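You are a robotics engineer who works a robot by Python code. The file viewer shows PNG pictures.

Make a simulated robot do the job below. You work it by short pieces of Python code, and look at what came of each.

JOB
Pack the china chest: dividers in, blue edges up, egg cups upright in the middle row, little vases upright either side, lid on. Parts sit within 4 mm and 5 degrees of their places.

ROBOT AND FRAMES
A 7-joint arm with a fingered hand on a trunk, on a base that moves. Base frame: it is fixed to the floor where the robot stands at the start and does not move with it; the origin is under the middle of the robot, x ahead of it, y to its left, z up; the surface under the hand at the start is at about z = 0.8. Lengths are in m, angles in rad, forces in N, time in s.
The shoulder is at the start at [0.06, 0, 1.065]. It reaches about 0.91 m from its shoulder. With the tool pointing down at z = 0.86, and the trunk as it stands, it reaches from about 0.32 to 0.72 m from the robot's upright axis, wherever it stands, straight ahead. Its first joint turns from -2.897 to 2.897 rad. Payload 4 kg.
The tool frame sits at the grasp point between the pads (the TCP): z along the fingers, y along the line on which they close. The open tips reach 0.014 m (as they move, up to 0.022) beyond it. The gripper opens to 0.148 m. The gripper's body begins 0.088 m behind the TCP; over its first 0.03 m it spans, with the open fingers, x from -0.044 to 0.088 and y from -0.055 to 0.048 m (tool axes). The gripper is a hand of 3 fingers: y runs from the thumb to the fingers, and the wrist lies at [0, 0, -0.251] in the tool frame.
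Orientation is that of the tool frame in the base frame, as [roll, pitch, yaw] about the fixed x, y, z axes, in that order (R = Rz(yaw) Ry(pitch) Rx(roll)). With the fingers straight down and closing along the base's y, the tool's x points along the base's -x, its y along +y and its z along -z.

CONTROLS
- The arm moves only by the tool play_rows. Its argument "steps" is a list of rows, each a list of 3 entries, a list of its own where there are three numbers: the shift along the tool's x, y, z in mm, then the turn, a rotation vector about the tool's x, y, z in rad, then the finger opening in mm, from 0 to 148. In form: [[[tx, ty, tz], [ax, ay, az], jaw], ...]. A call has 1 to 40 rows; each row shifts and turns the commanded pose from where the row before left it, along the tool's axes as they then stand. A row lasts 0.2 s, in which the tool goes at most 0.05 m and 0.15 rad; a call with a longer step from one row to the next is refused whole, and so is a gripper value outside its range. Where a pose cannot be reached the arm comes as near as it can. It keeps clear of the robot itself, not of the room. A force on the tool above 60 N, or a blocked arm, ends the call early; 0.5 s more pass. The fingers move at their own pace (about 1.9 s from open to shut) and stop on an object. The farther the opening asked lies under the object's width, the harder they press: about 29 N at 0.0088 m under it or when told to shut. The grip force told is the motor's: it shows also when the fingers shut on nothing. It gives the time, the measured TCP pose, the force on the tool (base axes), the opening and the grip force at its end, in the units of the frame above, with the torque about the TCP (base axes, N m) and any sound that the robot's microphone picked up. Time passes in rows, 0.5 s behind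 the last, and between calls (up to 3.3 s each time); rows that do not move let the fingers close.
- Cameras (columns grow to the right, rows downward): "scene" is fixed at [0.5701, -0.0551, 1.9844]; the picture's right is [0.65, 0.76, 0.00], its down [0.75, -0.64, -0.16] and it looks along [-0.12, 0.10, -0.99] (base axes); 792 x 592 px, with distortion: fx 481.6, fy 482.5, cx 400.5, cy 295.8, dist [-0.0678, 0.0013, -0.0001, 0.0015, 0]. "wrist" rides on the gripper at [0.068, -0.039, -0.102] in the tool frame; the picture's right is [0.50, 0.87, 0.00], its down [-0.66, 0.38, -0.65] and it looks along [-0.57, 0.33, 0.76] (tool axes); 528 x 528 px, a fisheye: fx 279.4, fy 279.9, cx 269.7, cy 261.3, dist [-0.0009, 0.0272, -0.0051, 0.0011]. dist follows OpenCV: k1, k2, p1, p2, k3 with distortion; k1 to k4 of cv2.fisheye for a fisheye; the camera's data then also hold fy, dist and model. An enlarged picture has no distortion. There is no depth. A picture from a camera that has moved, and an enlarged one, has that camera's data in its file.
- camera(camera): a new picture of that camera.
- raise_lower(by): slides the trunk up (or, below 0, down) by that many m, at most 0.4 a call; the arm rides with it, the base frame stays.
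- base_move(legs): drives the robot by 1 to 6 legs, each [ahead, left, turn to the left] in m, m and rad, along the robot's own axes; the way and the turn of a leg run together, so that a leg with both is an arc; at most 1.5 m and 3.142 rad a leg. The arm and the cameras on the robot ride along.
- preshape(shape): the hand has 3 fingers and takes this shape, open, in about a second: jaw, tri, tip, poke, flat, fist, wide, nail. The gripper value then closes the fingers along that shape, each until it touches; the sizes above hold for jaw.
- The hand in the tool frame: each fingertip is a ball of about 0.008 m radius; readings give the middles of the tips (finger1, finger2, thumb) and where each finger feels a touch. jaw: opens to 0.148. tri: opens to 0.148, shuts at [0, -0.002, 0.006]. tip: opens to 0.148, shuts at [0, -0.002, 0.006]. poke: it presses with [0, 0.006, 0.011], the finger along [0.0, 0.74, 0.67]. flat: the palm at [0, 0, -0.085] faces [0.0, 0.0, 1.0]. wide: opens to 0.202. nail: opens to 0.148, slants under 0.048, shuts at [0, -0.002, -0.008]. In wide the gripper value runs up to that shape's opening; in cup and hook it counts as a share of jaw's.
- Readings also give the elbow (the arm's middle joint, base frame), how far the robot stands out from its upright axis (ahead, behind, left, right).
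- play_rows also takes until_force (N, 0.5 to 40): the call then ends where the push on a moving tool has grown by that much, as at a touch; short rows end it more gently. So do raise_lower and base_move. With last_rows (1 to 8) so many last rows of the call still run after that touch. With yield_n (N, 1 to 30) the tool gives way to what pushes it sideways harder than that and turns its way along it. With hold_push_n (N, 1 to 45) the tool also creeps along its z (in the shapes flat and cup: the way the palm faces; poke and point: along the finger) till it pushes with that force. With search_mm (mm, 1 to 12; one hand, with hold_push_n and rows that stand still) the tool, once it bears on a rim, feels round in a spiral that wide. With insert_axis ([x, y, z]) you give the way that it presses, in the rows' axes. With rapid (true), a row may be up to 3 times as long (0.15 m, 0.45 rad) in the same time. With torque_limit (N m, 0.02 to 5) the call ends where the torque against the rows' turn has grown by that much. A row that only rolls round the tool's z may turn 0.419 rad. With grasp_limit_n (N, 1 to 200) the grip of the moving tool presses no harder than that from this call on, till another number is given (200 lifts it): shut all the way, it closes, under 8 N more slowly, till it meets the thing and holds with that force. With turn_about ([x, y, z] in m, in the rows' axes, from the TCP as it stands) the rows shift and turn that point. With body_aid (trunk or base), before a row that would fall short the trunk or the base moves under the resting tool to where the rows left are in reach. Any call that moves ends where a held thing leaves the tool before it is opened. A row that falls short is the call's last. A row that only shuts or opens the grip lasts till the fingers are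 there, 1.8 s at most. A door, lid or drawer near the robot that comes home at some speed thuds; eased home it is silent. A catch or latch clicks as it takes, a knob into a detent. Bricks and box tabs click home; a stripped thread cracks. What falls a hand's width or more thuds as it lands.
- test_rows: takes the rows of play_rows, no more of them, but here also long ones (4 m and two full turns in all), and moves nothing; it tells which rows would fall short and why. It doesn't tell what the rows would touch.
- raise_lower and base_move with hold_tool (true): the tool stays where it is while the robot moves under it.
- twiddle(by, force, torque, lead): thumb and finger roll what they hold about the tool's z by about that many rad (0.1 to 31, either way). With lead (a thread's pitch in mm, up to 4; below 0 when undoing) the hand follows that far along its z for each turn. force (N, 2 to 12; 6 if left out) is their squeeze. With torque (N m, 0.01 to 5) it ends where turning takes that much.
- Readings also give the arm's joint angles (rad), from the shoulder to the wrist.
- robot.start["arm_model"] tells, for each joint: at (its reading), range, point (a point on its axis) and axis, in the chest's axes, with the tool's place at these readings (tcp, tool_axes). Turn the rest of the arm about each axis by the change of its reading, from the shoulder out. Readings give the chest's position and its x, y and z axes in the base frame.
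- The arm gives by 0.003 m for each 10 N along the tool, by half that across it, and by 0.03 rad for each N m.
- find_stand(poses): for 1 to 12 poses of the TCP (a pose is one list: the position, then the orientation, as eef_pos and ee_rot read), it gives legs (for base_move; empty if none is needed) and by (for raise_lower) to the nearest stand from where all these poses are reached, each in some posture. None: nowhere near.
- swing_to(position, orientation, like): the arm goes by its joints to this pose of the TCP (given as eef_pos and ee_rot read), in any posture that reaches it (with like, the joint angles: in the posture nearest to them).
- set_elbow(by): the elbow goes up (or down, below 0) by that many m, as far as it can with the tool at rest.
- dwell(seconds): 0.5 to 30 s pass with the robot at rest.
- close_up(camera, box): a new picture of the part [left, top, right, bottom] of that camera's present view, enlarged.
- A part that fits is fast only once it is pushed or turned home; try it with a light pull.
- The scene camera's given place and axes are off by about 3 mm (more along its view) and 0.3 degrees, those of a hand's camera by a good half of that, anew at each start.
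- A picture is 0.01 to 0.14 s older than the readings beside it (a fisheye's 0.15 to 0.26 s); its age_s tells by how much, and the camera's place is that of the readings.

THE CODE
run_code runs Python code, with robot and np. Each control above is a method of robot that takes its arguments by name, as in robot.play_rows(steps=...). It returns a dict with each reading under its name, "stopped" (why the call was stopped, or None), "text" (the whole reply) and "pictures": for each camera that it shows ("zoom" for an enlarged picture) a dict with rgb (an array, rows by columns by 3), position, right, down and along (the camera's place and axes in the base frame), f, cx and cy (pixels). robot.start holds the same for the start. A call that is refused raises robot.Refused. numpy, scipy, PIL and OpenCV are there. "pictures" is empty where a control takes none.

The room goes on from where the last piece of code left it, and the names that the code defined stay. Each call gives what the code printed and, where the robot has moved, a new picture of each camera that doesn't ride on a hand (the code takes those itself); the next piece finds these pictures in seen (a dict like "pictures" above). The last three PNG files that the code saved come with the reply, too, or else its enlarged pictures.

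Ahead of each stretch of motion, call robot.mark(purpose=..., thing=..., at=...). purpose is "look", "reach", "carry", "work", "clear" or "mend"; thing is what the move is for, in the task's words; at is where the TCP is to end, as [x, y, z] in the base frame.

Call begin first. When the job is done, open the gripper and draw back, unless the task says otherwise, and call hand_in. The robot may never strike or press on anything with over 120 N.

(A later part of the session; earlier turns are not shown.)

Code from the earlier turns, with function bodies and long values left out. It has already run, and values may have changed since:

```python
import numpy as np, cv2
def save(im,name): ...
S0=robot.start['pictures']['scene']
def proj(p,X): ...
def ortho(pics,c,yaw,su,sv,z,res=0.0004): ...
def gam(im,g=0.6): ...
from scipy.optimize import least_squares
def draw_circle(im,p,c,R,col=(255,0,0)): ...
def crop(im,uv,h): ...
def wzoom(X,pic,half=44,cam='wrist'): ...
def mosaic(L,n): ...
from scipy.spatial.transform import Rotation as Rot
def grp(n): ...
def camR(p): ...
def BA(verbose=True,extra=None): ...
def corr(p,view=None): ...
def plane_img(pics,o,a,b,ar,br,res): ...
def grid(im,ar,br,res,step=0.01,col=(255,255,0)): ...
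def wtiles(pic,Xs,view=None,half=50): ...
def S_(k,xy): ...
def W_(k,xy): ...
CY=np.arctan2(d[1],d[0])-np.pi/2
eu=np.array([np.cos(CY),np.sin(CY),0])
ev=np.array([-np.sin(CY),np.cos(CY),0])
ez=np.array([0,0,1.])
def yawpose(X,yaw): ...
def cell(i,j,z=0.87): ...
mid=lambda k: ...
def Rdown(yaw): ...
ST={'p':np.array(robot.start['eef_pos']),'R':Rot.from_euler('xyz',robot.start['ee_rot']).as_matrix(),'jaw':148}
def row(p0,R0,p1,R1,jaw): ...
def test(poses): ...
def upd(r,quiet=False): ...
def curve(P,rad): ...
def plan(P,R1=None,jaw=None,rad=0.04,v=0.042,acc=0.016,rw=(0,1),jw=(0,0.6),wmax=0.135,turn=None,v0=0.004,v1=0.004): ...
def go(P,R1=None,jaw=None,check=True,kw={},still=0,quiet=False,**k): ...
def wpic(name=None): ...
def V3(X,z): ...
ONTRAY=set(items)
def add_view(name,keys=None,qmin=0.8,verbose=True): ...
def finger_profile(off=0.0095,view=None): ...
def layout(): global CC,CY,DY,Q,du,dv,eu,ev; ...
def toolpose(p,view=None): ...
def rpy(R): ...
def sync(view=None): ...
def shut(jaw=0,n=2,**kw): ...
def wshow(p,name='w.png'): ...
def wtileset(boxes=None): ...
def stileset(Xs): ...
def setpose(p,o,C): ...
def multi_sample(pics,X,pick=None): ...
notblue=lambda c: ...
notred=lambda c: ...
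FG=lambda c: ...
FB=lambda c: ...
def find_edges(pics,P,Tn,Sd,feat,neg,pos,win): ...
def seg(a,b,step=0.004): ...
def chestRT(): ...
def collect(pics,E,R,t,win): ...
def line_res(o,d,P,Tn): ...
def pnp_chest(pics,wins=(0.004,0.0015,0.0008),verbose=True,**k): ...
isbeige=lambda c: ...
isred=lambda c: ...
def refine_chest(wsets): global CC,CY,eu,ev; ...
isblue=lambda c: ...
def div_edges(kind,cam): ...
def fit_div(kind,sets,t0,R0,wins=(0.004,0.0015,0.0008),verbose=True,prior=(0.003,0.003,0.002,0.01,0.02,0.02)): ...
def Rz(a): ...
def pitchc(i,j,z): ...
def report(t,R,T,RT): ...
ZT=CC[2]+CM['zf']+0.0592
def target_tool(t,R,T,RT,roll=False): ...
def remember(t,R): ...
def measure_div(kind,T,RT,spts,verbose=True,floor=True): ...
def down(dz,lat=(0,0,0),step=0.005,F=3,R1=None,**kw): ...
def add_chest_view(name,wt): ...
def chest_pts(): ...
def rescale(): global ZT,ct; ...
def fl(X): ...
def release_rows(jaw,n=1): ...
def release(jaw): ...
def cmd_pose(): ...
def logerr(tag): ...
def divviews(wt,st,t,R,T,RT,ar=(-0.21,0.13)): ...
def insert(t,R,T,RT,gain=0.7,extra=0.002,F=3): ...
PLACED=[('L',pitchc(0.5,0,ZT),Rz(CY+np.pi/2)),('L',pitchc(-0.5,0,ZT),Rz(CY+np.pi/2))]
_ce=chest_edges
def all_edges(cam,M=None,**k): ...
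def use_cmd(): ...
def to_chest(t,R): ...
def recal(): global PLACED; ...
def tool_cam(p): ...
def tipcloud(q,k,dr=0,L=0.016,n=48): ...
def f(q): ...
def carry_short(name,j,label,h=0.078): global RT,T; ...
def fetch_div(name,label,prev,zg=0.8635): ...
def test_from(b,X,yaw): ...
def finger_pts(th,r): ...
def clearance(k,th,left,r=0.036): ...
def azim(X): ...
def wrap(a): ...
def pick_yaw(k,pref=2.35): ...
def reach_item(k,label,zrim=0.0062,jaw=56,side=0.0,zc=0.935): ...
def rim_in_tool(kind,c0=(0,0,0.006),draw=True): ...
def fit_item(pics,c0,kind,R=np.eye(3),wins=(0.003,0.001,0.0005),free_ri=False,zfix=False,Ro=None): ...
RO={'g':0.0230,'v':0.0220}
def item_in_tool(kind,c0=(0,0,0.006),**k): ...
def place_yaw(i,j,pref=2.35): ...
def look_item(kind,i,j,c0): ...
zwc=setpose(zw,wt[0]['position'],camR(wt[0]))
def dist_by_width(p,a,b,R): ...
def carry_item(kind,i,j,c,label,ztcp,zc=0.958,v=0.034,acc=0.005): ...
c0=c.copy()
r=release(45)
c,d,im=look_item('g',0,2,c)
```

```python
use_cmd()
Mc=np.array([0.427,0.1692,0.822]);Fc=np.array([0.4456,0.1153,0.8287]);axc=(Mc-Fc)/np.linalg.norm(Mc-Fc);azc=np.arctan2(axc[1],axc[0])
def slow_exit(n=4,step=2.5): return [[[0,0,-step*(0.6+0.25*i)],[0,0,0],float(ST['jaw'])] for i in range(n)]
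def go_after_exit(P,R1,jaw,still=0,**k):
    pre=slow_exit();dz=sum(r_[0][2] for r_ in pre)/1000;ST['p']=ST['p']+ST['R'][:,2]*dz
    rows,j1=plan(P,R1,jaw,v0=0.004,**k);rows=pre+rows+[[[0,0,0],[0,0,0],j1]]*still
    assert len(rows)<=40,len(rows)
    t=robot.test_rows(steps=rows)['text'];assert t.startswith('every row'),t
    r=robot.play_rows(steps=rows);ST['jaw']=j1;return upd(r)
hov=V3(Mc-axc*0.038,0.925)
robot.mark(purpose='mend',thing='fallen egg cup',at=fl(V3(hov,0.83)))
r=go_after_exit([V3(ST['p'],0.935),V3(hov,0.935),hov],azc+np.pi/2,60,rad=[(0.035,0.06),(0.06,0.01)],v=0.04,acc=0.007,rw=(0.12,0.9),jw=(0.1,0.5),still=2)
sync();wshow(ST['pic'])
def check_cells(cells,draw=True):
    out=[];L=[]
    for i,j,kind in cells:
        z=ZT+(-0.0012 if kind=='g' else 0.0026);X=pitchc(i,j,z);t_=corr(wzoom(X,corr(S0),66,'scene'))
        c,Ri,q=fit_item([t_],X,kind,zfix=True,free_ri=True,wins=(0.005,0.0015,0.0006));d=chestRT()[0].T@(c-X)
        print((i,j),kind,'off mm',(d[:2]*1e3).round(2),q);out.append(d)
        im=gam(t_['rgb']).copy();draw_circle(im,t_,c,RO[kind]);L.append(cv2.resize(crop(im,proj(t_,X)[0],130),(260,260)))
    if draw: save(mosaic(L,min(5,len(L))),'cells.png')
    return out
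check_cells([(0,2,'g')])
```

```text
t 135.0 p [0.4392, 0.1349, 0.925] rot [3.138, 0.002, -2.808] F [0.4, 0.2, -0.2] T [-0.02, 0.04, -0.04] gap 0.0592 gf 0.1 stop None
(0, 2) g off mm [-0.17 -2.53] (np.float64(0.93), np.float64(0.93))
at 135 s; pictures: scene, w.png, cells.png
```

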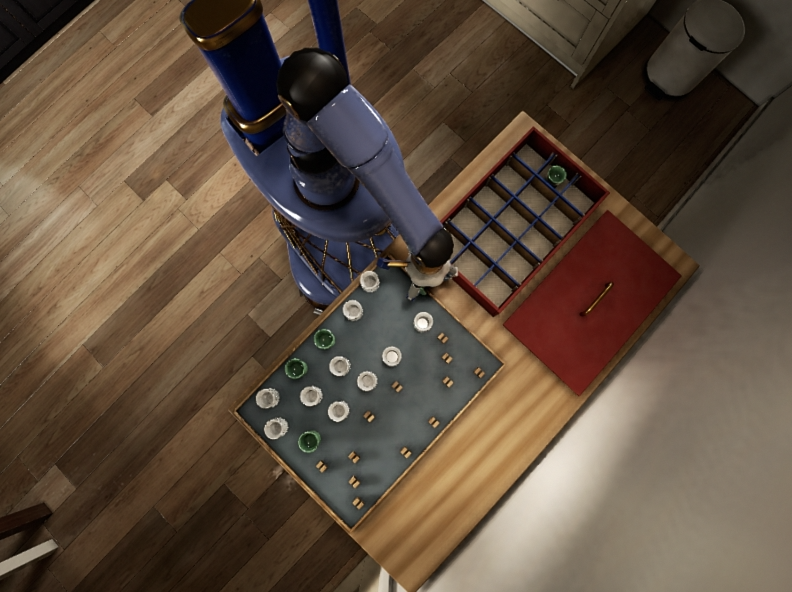

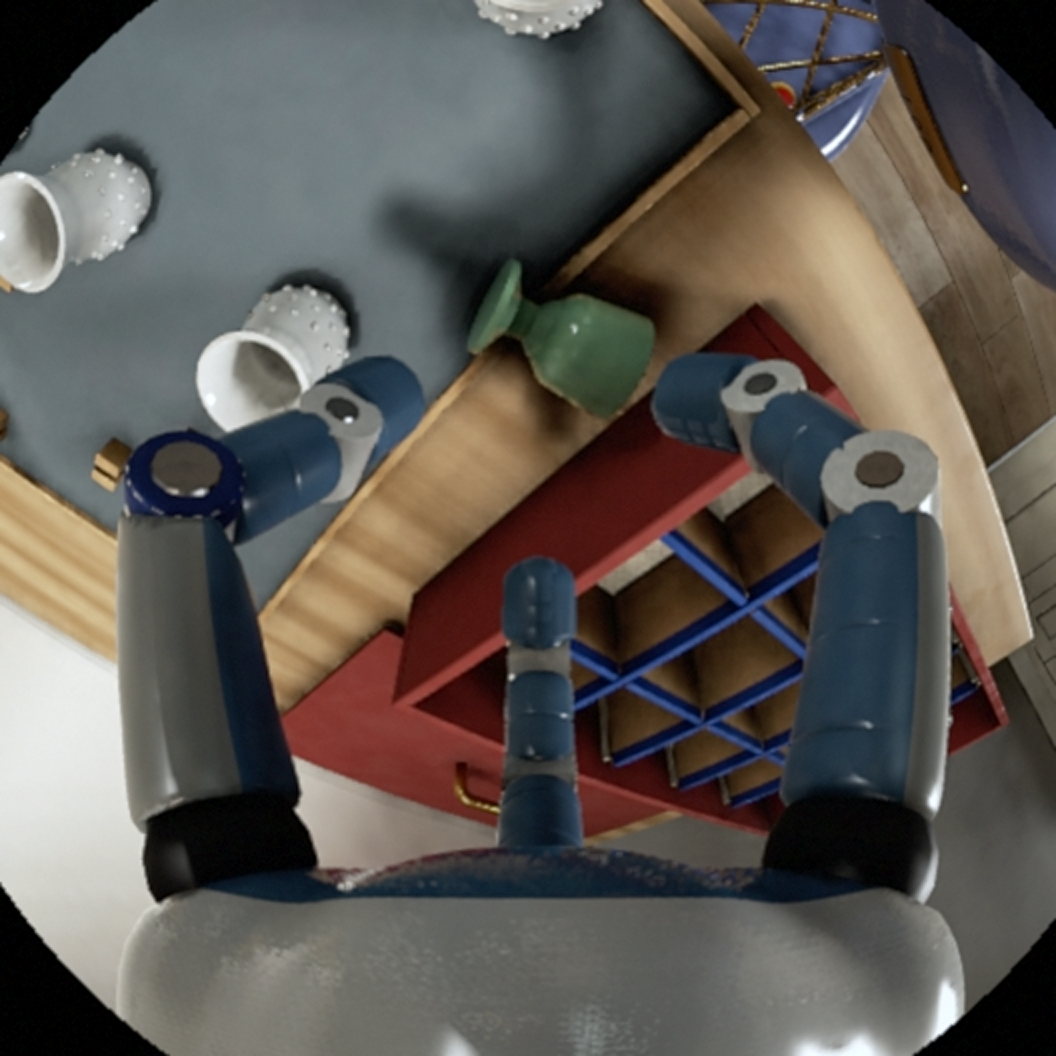

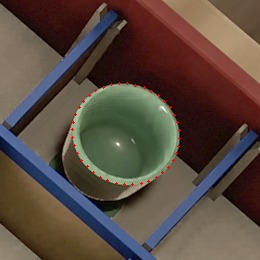

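```python
def check_chest(verbose=True):
    sA=stileset([pitchc(0,j,ZT) for j in (-2,0,2)]+[pitchc(1,2,ZT),pitchc(-1,-2,ZT),pitchc(1,-1,ZT),pitchc(-1,1,ZT),pitchc(1,-2.3,ZT),pitchc(-1,2.3,ZT)])
    R,t=chestRT();o=sA[0]['position'];E=_ce(R.T@(o-t),floor=False,guides=False);P,Tn,d,ie,ii=collect(sA,E,R,t,0.002)
    f=lambda x:line_res(o,d,P@(R@Rz(x[2])).T+t+R@np.r_[x[:2],0],Tn@(R@Rz(x[2])).T)/0.0003
    x=least_squares(f,np.zeros(3),x_scale=0.001,loss='cauchy').x;print('chest shift u,v mm, yaw mrad',(x*1e3).round(2),len(P))
    for k,(kind,t0,R0) in enumerate(PLACED):
        Tn_=pitchc(*[(.5,0),(-.5,0),(0,-1.5),(0,-.5),(0,.5),(0,1.5)][k],ZT);Rn=Rz(CY+(np.pi/2 if kind=='L' else np.pi))
        t2,R2=fit_div(kind,[sA],Tn_,Rn,prior=(0.003,0.003,0.0001,0.002,0.002,0.02),wins=(0.003,0.001),verbose=False)
        if verbose: report(t2,R2,Tn_,Rn)
        PLACED[k]=(kind,t2,R2)
    return sA,x
sA,x=check_chest()
save(gam(ortho(sA,pitchc(0,2,ZT),CY,0.12,0.12,ZT-0.001,0.0002)),'s.png')
raw=wtileset();wt,inf=pnp_chest([corr(t_) for t_ in raw],floor=False,guides=False)
zw2=robot.close_up(camera='wrist',box=[225,110,345,230])['pictures']['zoom'];zw2c=setpose(zw2,wt[0]['position'],camR(wt[0]))
PROF=[(-0.0005,0.0218),(0.0005,0.0229),(0.028,0.0192),(0.031,0.0175),(0.037,0.012),(0.042,0.007),(0.050,0.0078),(0.055,0.0185),(0.058,0.0185)]
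def draw_cup(p,M,ax,s=1.6):
    im=cv2.resize(gam(p['rgb']),None,fx=s,fy=s,interpolation=cv2.INTER_CUBIC);a=np.cross(ax,[0.01,0.02,1]);a/=np.linalg.norm(a);b=np.cross(ax,a);an=np.linspace(0,2*np.pi,60)
    for dd,R_ in [PROF[1],PROF[2],PROF[-2],PROF[-1]]:
        for u,v in proj(p,M-ax*dd+R_*(np.outer(np.cos(an),a)+np.outer(np.sin(an),b))): cv2.circle(im,(int((u+.5)*s),int((v+.5)*s)),1,(255,0,0),-1)
    return im
save(np.hstack([draw_cup(zwc,Mc,axc,1.3),draw_cup(zw2c,Mc,axc,1.3)]),'a.png')
```

```text
chest shift u,v mm, yaw mrad [ 0.   -0.13 -0.48] 113
off along/across/up mm [0.51 0.59 0.01] roll,pitch,yaw mrad [ 0.  -3.2 -0.2]
off along/across/up mm [ 0.58 -0.24  0.  ] roll,pitch,yaw mrad [50.5 -2.  -0. ]
off along/across/up mm [ 0.27 -0.52  0.01] roll,pitch,yaw mrad [ 0.6 -0.1 -0.6]
off along/across/up mm [ 0.63 -0.46  0.01] roll,pitch,yaw mrad [ 0.7 -0.2 -0.9]
off along/across/up mm [-0.07  0.2   0.01] roll,pitch,yaw mrad [ 0.8 -0.1 -0.3]
off along/across/up mm [-0.12 -0.95  0.01] roll,pitch,yaw mrad [ 0.8 -0.1 -0.3]
pnp [ 0.34  0.43 -0.77  1.65 -0.45 -0.04] n 189 med 0.19 sd [0.31 0.26 0.38 0.83 0.99 0.82]
at 135 s; pictures: s.png, a.png
```

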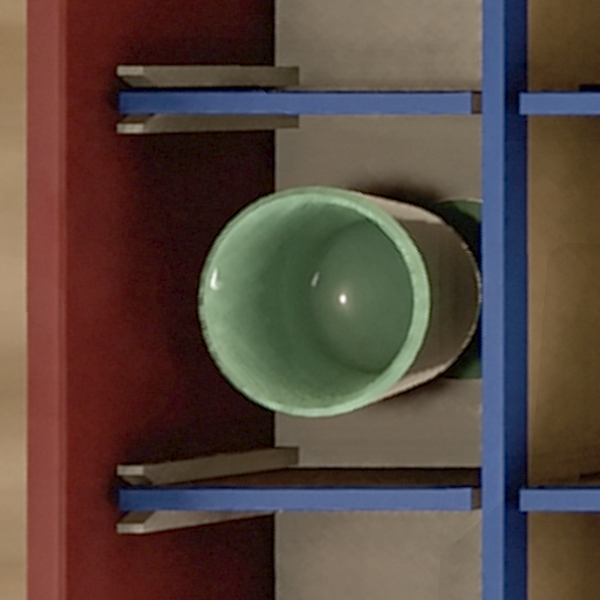

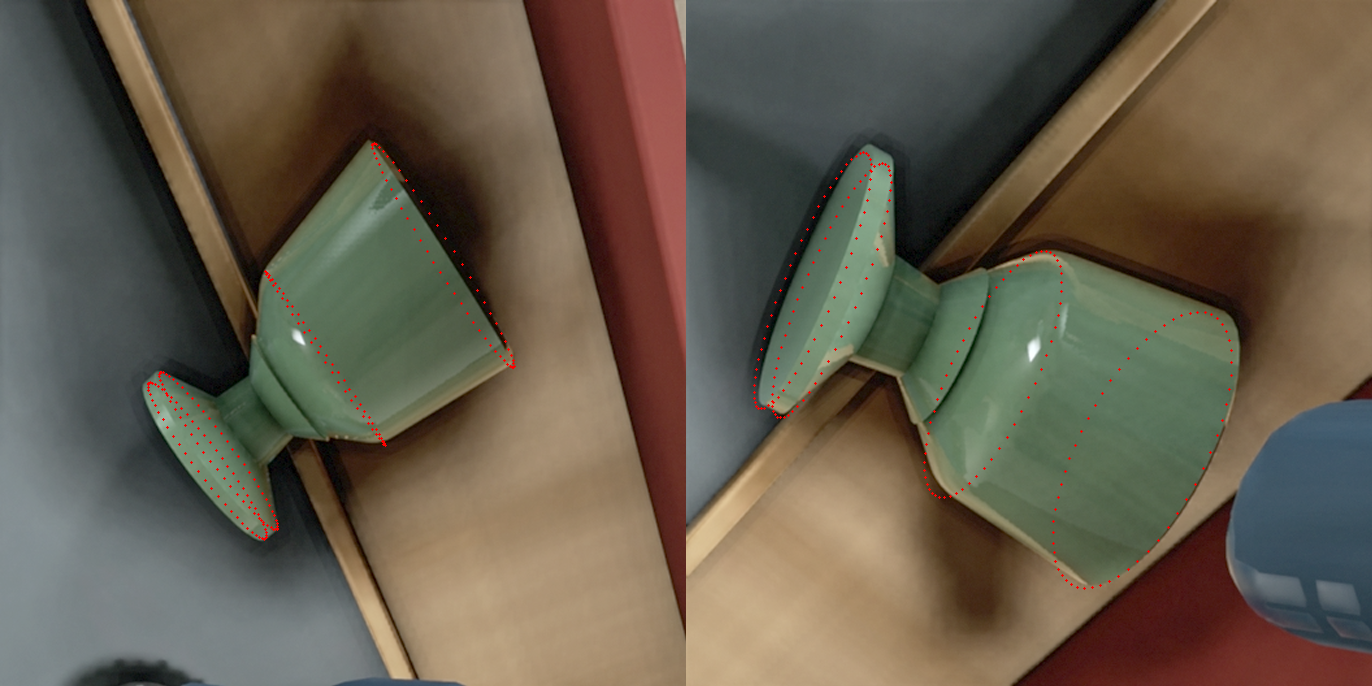

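```python
Fc=np.array([0.4452,0.1153,0.8305]);Mc=np.array([0.4272,0.1692,0.822]);axc=(Mc-Fc)/np.linalg.norm(Mc-Fc);azc=np.arctan2(axc[1],axc[0])
psi=azc+np.pi/2-0.06;R1=Rdown(psi)
Pp=Mc-axc*0.0225;g=Pp-R1@np.array([0,0.0143,0.0058-0.0012])-[0,0,0.0005]
print(g,np.degrees(psi))
use_cmd();robot.mark(purpose='mend',thing='fallen egg cup',at=fl(g))
r=go([V3(g,0.90),V3(g,0.846)],R1,56,rad=0.012,v=0.02,acc=0.006,rw=(0,0.3),jw=(0,0.3),v1=0.006)
use_cmd();r=down(ST['p'][2]-g[2],step=0.004,F=3);print(r['fingertips'])
sync();wshow(ST['pic'])
z=robot.close_up(camera='wrist',box=[170,130,370,330])['pictures']['zoom'];save(cv2.resize(gam(z['rgb']),None,fx=1.5,fy=1.5),'a.png')
```

```text
[0.43795671 0.13428254 0.8294285 ] 195.02908617767892
t 136.6 p [0.438, 0.1345, 0.8456] rot [3.139, -0.001, -2.879] F [0.0, 0.1, 0.3] T [0.02, -0.02, 0.0] gap 0.0574 gf 0.0 stop None
t 138.0 p [0.4368, 0.1344, 0.8299] rot [3.139, 0.0, -2.879] F [-0.4, 0.4, -0.6] T [-0.02, 0.01, 0.03] gap 0.0574 gf 0.1 stop None
[[0.0309, 0.0182, 0.0062], [-0.0319, 0.0183, 0.0063], [0.0001, -0.0367, 0.0061]]
at 138 s; pictures: scene, w.png, a.png
```

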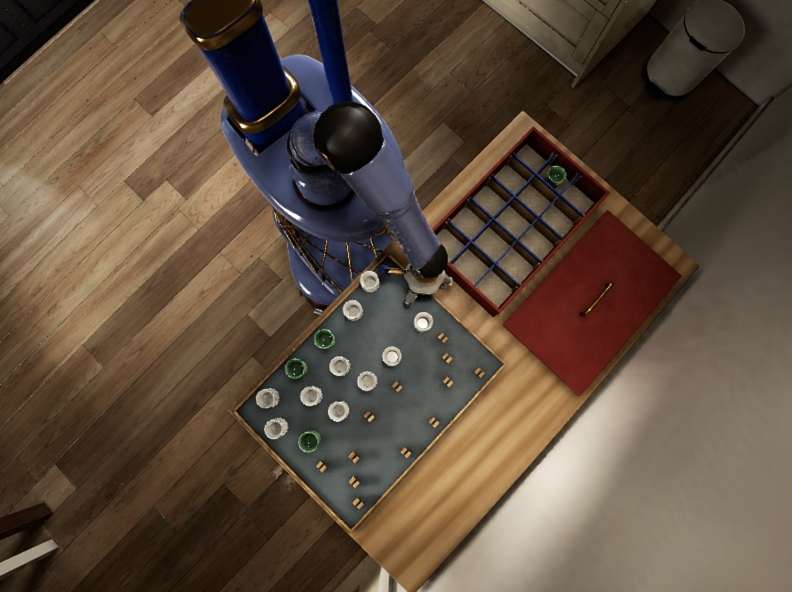

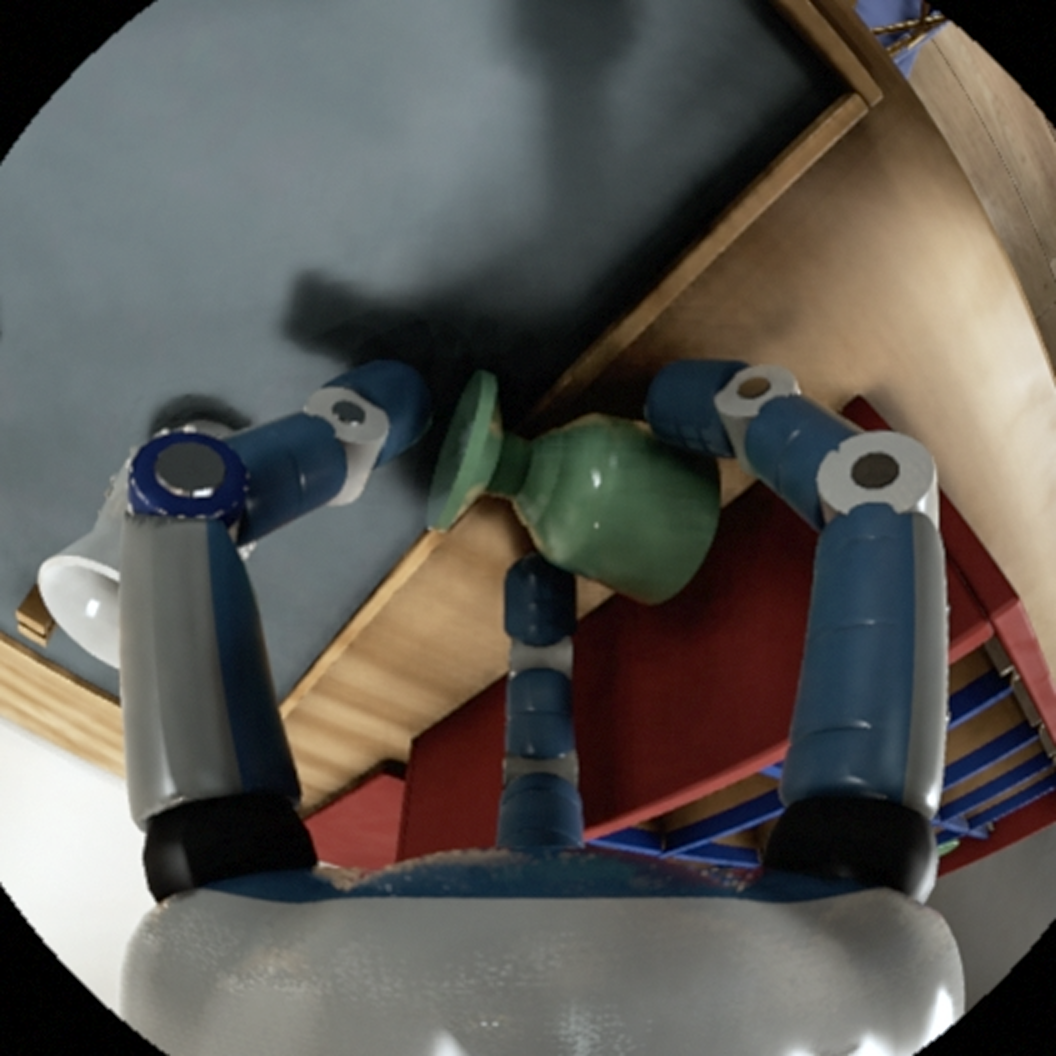

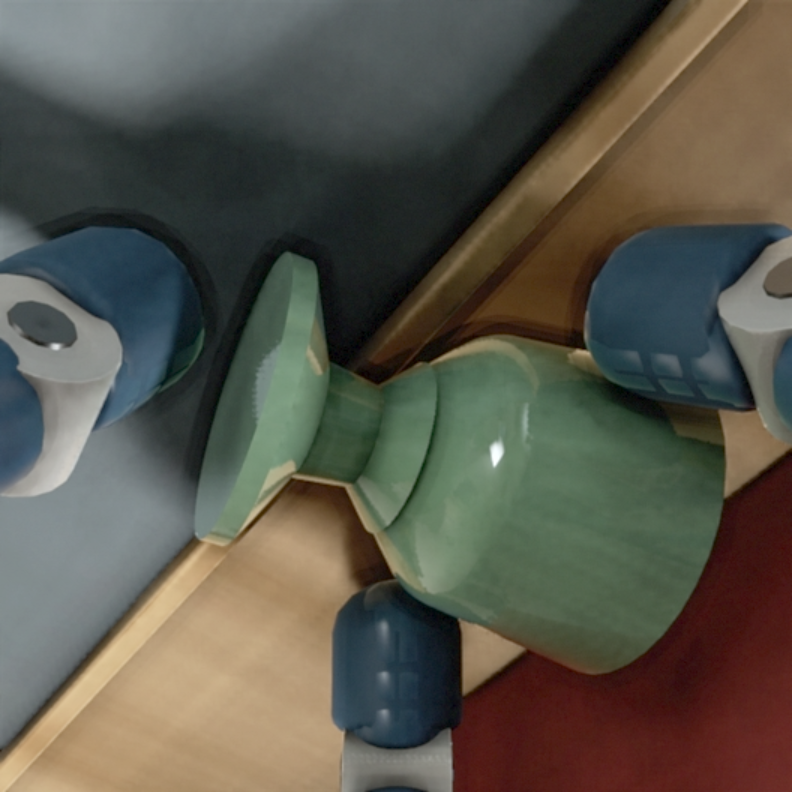

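```python
def cup_pts(M,ax,n=40):
    a=np.cross(ax,[0.013,0.02,1]);a/=np.linalg.norm(a);b=np.cross(ax,a);an=np.linspace(0,2*np.pi,n,endpoint=False);U=np.outer(np.cos(an),a)+np.outer(np.sin(an),b)
    return [M-ax*dd+R_*U for dd,R_ in PROF]
def cup_mask(p,M,ax,s=1):
    h,w=p['rgb'].shape[:2];m=np.zeros((h*s,w*s),np.uint8);C=[proj(p,c)*s for c in cup_pts(M,ax)]
    for a,b in zip(C[:-1],C[1:]): cv2.fillConvexPoly(m,cv2.convexHull((np.vstack([a,b])*16).astype(np.int32)),255,shift=4)
    return m
def fit_lying(pics,M0,ax0):
    from scipy.optimize import minimize
    maps=[]
    for p in pics:
        v=p['rgb'].astype(float);gr=(v[...,1]>1.08*v[...,0])&(v[...,1]>1.12*v[...,2])&(v[...,1]>12);bl=(v[...,2]>1.35*v[...,0])
        maps.append(np.where(gr,1.0,np.where(bl,0.0,-1.0)))
    a=np.cross(ax0,[0.013,0.02,1]);a/=np.linalg.norm(a);b=np.cross(ax0,a)
    def un(x):
        ax=ax0+a*x[3]*0.03+b*x[4]*0.03;ax/=np.linalg.norm(ax);return M0-ax0*0.025+x[:3]*1e-3+ax*0.025,ax
    f=lambda x:-sum((m*(cup_mask(p,*un(x))>0)).sum()/(p['f']/np.linalg.norm(M0-p['position'])*1e-3)**2 for p,m in zip(pics,maps))
    x=np.zeros(5)
    for it in range(2): x=minimize(f,x,method='Nelder-Mead',options=dict(initial_simplex=np.vstack([x,x+np.eye(5)*1.5]),xatol=0.05,fatol=0.5,maxfev=500)).x
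    return un(x)
r=shut(36,1);print(r['fingertips']);sync()
z=tool_cam(robot.close_up(camera='wrist',box=[190,150,390,330])['pictures']['zoom'])
Mt,at=fit_lying([z],ST['R'].T@(Mc-ST['p']),ST['R'].T@axc);print((Mt*1e3).round(1),at.round(3),(ST['R'].T@(Mc-ST['p'])*1e3).round(1))
save(draw_cup(z,Mt,at),'a.png')
```

```text
t 139.3 p [0.4367, 0.1343, 0.8299] rot [3.139, 0.0, -2.879] F [-0.4, -1.4, 0.7] T [-0.01, 0.01, 0.0] gap 0.0346 gf 6.5 stop None
    touch: [[0.011, 0.0082, 0.0029], [-0.0103, 0.0093, 0.0028], [-0.0004, -0.0106, 0.0035]]
[[0.0159, 0.0079, 0.0026], [-0.0162, 0.0077, 0.0023], [0.0002, -0.0165, 0.0018]]
[ 3.5 45.9  7. ] [0.062 0.992 0.113] [ 0.9 36.8  9. ]
at 139 s; pictures: scene, a.png
```

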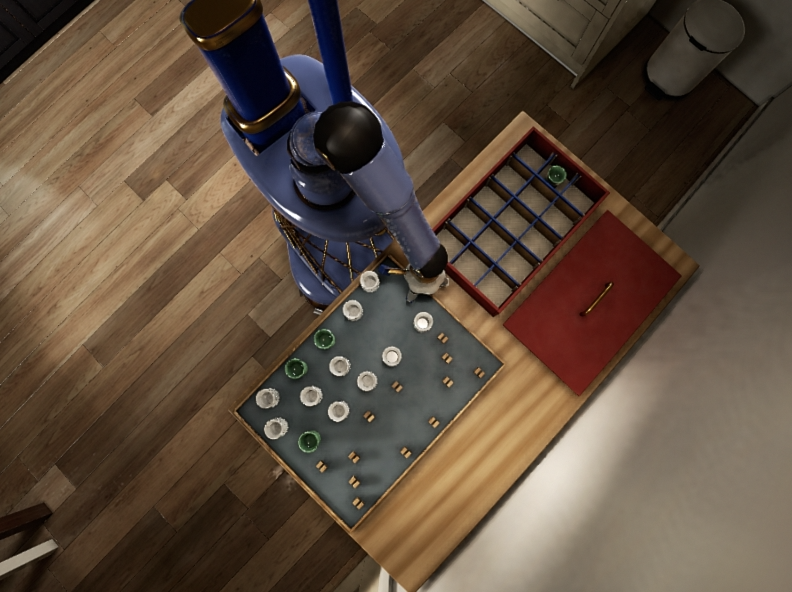

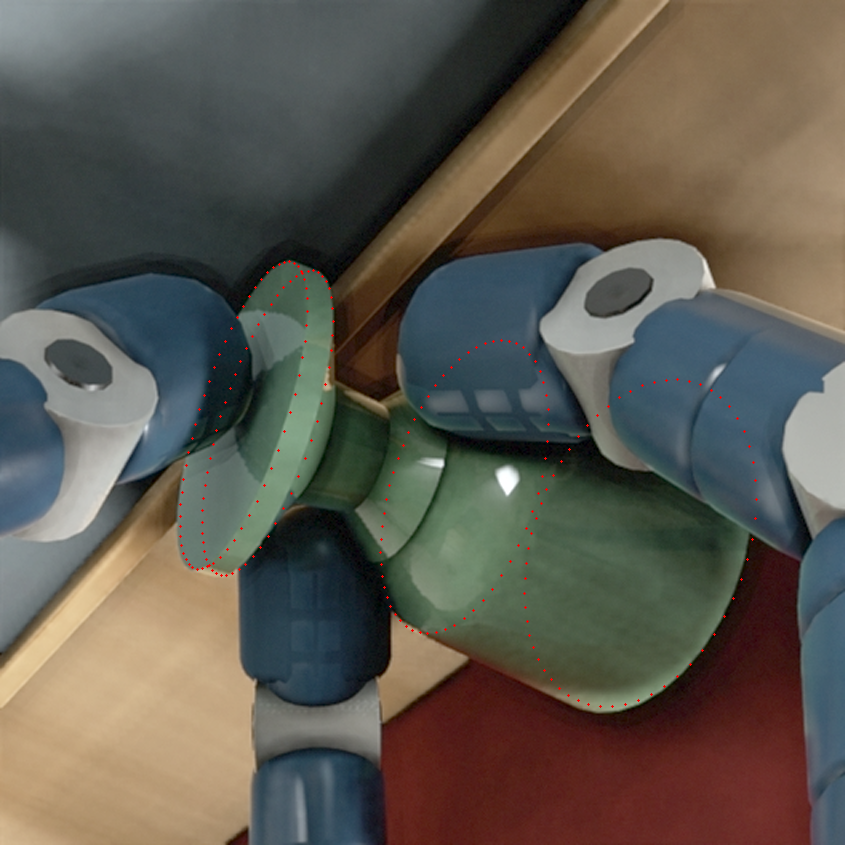

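```python
def TB(u,v,z): return u*eu+v*ev+np.array([0,0,z])
ZTRAY=0.8078
at_t=at.copy();aT=ev*np.cos(0.078)+ez*np.sin(0.078)
def frame_for(at,aT):
    # tool axes that take the in-hand axis 'at' to aT, with the tool's x level
    f=lambda q:(Rdown(q[0])@Rot.from_rotvec([q[1],0,0]).as_matrix())@at-aT
    q=least_squares(f,[np.pi+CY,0]).x;print('yaw, lean',np.degrees(q));return Rdown(q[0])@Rot.from_rotvec([q[1],0,0]).as_matrix()
R1=frame_for(at_t,aT);MT=TB(0.433,0.042,ZTRAY+0.023);P1=MT-R1@Mt;print(P1)
use_cmd();robot.mark(purpose='mend',thing='fallen egg cup',at=fl(P1))
r=go([V3(ST['p'],0.863),V3(P1,0.863),P1+[0,0,0.008]],R1,rad=[(0.008,0.01),(0.008,0.008)],v=0.012,acc=0.003,rw=(0.2,0.85),v0=0.003,v1=0.003,still=1)
print(r['fingertips']);sync()
z=tool_cam(robot.close_up(camera='wrist',box=[190,150,390,330])['pictures']['zoom'])
Mt,at=fit_lying([z],Mt,at);print((Mt*1e3).round(1),at.round(3));print((ST['p']+ST['R']@Mt).round(4),(ST['R']@at).round(3),MT)
save(draw_cup(z,Mt,at),'a.png');wshow(ST['pic'])
```

```text
yaw, lean [182.49579083 -10.96818775]
[0.43164896 0.04132034 0.82896262]
t 140.3 p [0.4382, 0.1347, 0.8354] rot [3.139, 0.0, -2.879] F [0.6, -0.4, 0.3] T [0.02, -0.02, -0.02] gap 0.0356 gf 0.1 stop stopped in row 3: the held thing left the tool; the commanded pose is now the measured one
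[[0.0233, 0.0132, 0.0062], [-0.0239, 0.0132, 0.0065], [-0.0008, -0.0262, 0.0059]]
[ 1.2 46.6 12. ] [-0.038  0.997  0.072]
[0.4241 0.1775 0.8239] [-0.219  0.973 -0.069] [0.42614309 0.08749324 0.8308    ]
at 140 s; pictures: scene, a.png, w.png
```

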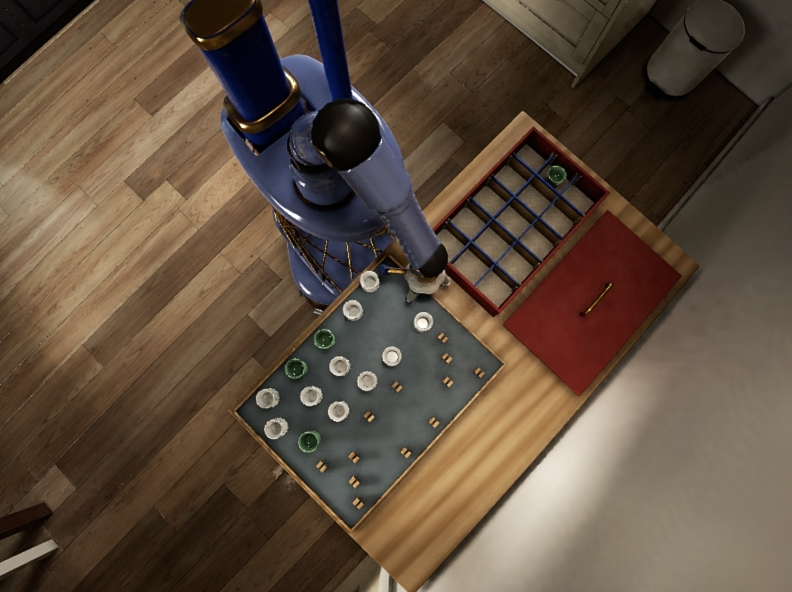

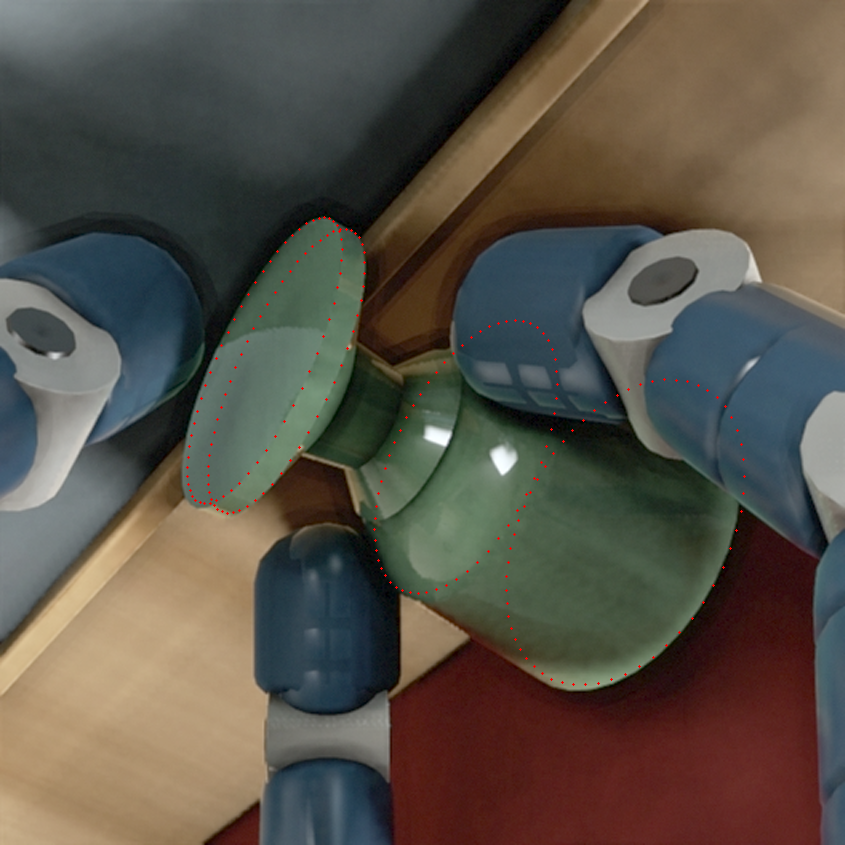

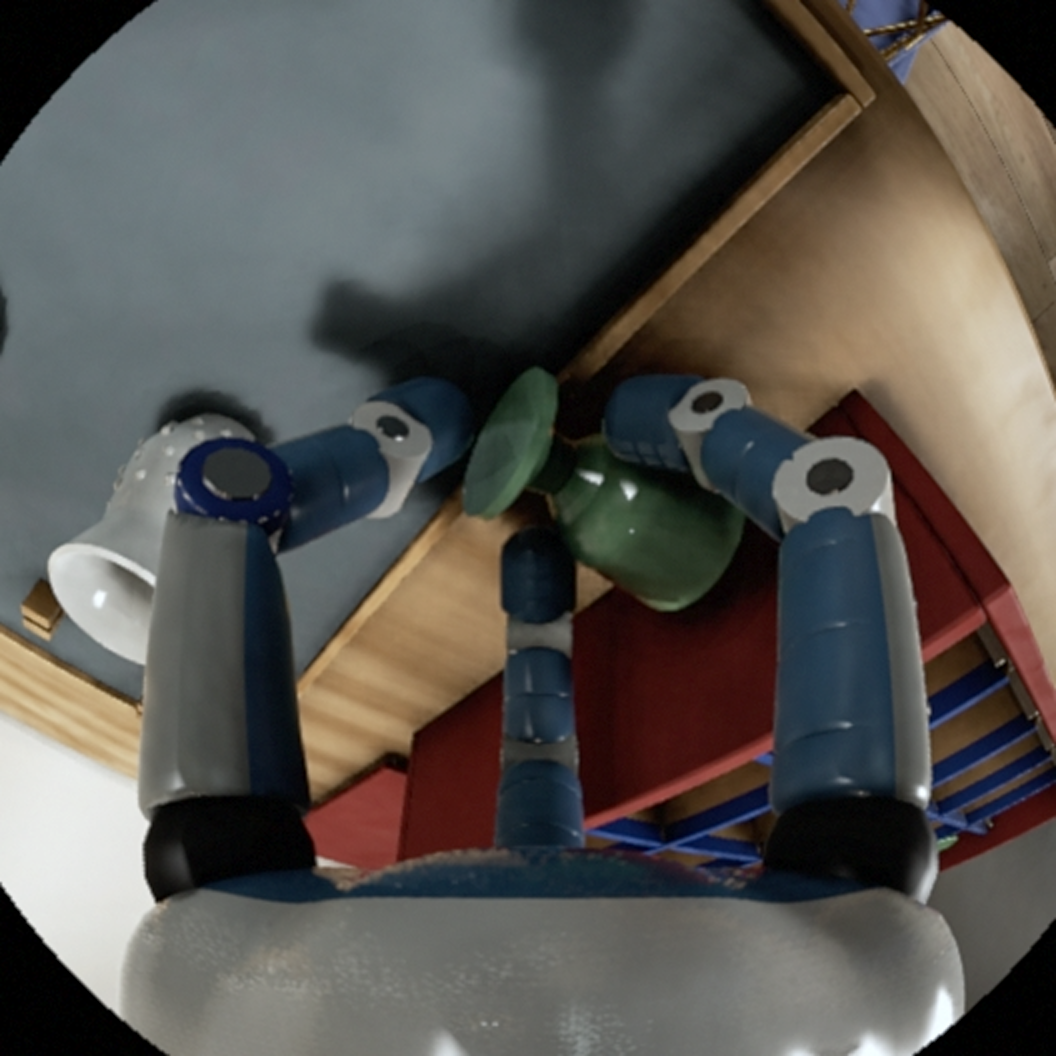

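```python
r=upd(robot.play_rows(steps=[[[0.8,-3.5,-0.8],[0,0,0],36],[[0.7,-3.5,-0.7],[0,0,0],36],[[0,0,0],[0,0,0],36],[[0,0,0],[0,0,0],0]],grasp_limit_n=20));ST['jaw']=0
print(r['fingertips']);sync()
z=tool_cam(robot.close_up(camera='wrist',box=[190,150,390,330])['pictures']['zoom'])
Mt,at=fit_lying([z],np.array([0,0.053,0.013]),at);print((Mt*1e3).round(1),at.round(3));print((ST['p']+ST['R']@Mt).round(4),(ST['R']@at).round(3))
save(draw_cup(z,Mt,at),'a.png');wshow(ST['pic'])
```

```text
t 142.8 p [0.4378, 0.1273, 0.8353] rot [3.139, 0.0, -2.881] F [-0.2, 0.6, -0.1] T [0.03, -0.03, 0.01] gap 0.0117 gf 20.5 stop None
    touch: [[0.0106, 0.0051, 0.0077], [-0.0102, 0.0059, 0.0071], [-0.0006, -0.0042, 0.0056]]
[[0.0128, 0.0068, 0.0046], [-0.0149, 0.007, 0.005], [0.0006, -0.0085, 0.0047]]
[ 0.1 55.9 15.3] [0.018 0.999 0.049]
[0.423  0.1803 0.8215] [-0.275  0.96  -0.046]
at 143 s; pictures: scene, a.png, w.png
```

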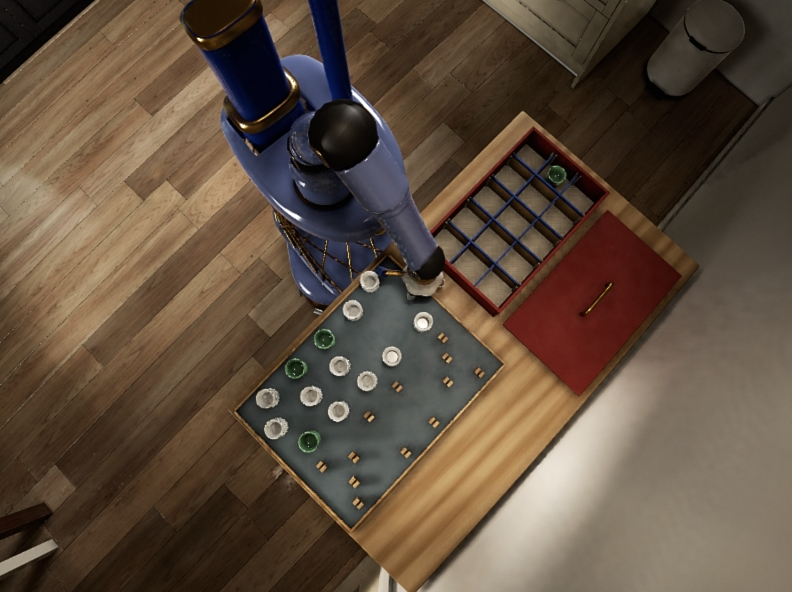

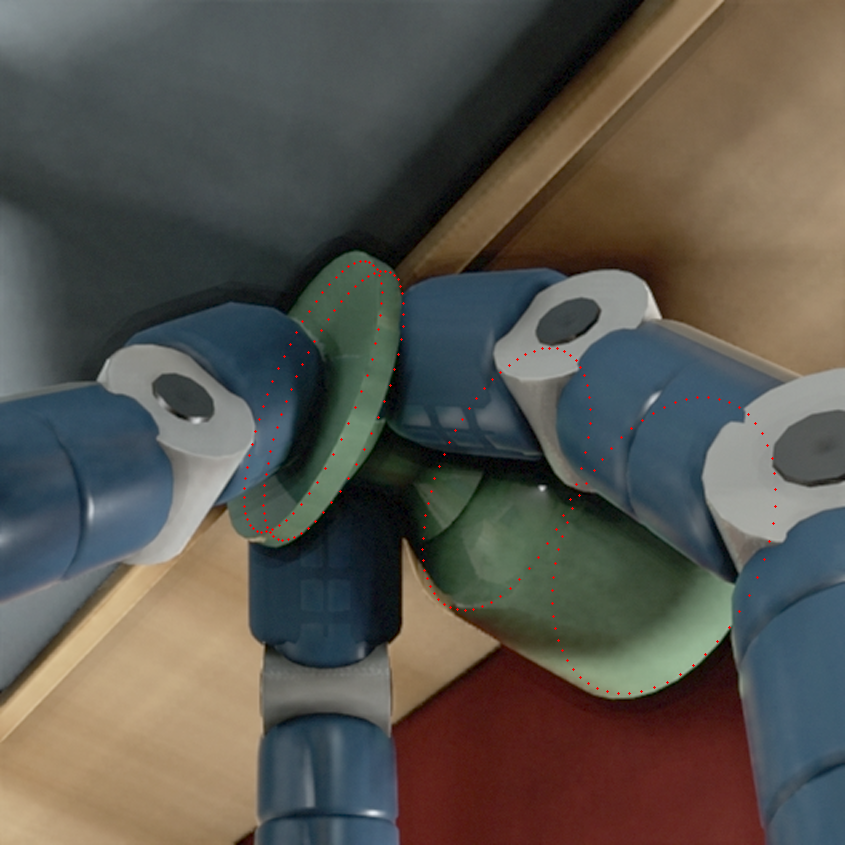

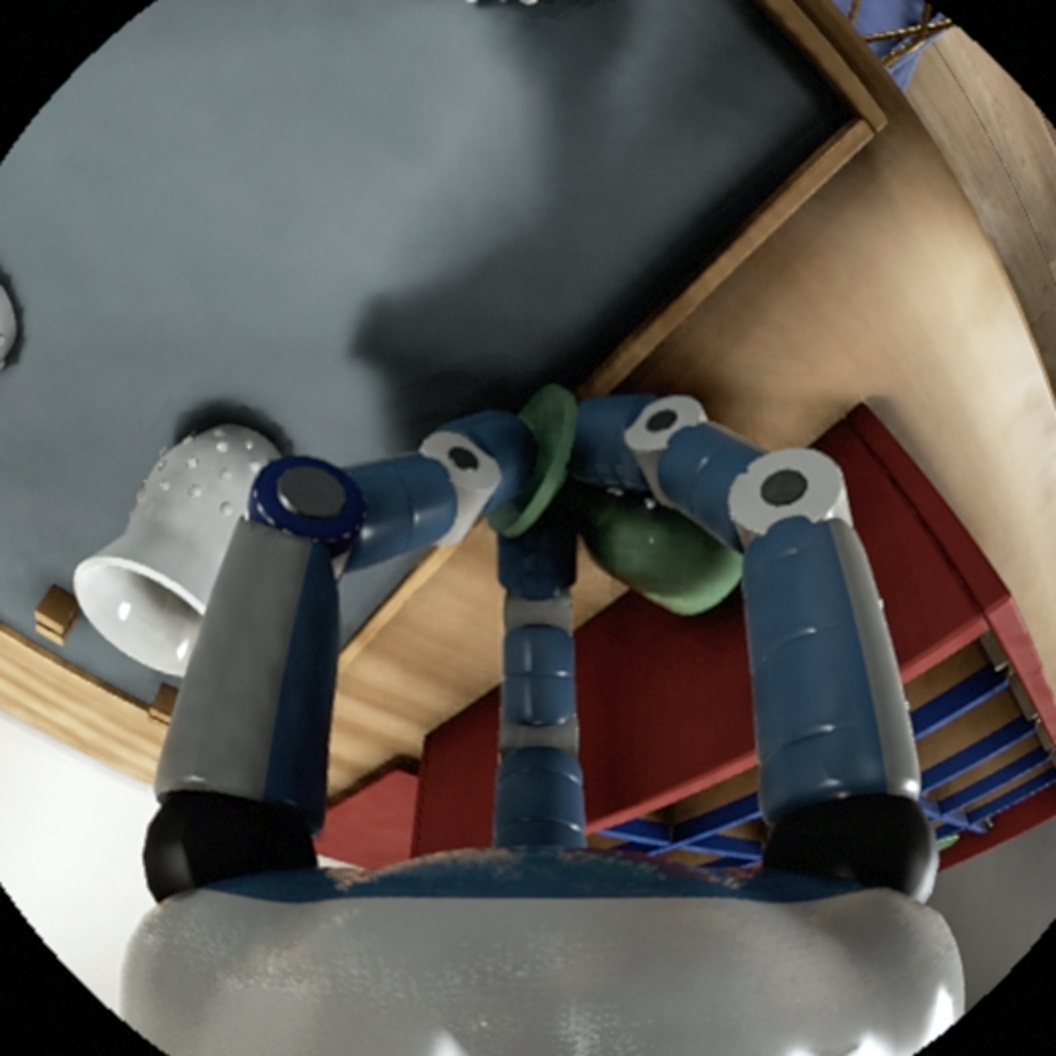

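```python
Mt=np.array([0.0003,0.0545,0.0145]);at=np.array([0.01,0.998,0.06]);at/=np.linalg.norm(at)
R1=frame_for(at,aT);MT=TB(0.433,0.042,ZTRAY+0.023);P1=MT-R1@Mt;print(P1)
use_cmd();robot.mark(purpose='mend',thing='fallen egg cup',at=fl(P1))
r=go([V3(ST['p'],0.868),V3(P1,0.868),P1+[0,0,0.009]],R1,rad=[(0.008,0.01),(0.008,0.008)],v=0.012,acc=0.003,rw=(0.1,0.6),v0=0.003,v1=0.003,still=2)
print(r['fingertips']);sync()
z=tool_cam(robot.close_up(camera='wrist',box=[190,150,390,330])['pictures']['zoom'])
Mt,at=fit_lying([z],Mt,at);print((Mt*1e3).round(1),at.round(3));print((ST['p']+ST['R']@Mt).round(4),(ST['R']@at).round(3),MT)
save(draw_cup(z,Mt,at),'a.png');wshow(ST['pic'])
```

```text
yaw, lean [185.48737707  -7.90978969]
[0.43179459 0.03180157 0.8376621 ]
t 146.3 p [0.4318, 0.0316, 0.8467] rot [3.007, 0.001, -3.047] F [-0.1, -0.4, -1.1] T [0.0, -0.01, 0.02] gap 0.0111 gf 20.1 stop None
    touch: [[0.0101, 0.0046, 0.0095], [-0.0107, 0.006, 0.0105], [-0.0007, -0.0044, 0.0048]]
[[0.0128, 0.0068, 0.0046], [-0.0128, 0.007, 0.0057], [0.0006, -0.0085, 0.0047]]
[-0.4 55.6 16.9] [0.001 0.995 0.095]
[0.427  0.0876 0.8386] [-0.095  0.995  0.038] [0.42614309 0.08749324 0.8308    ]
at 146 s; pictures: scene, a.png, w.png
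```

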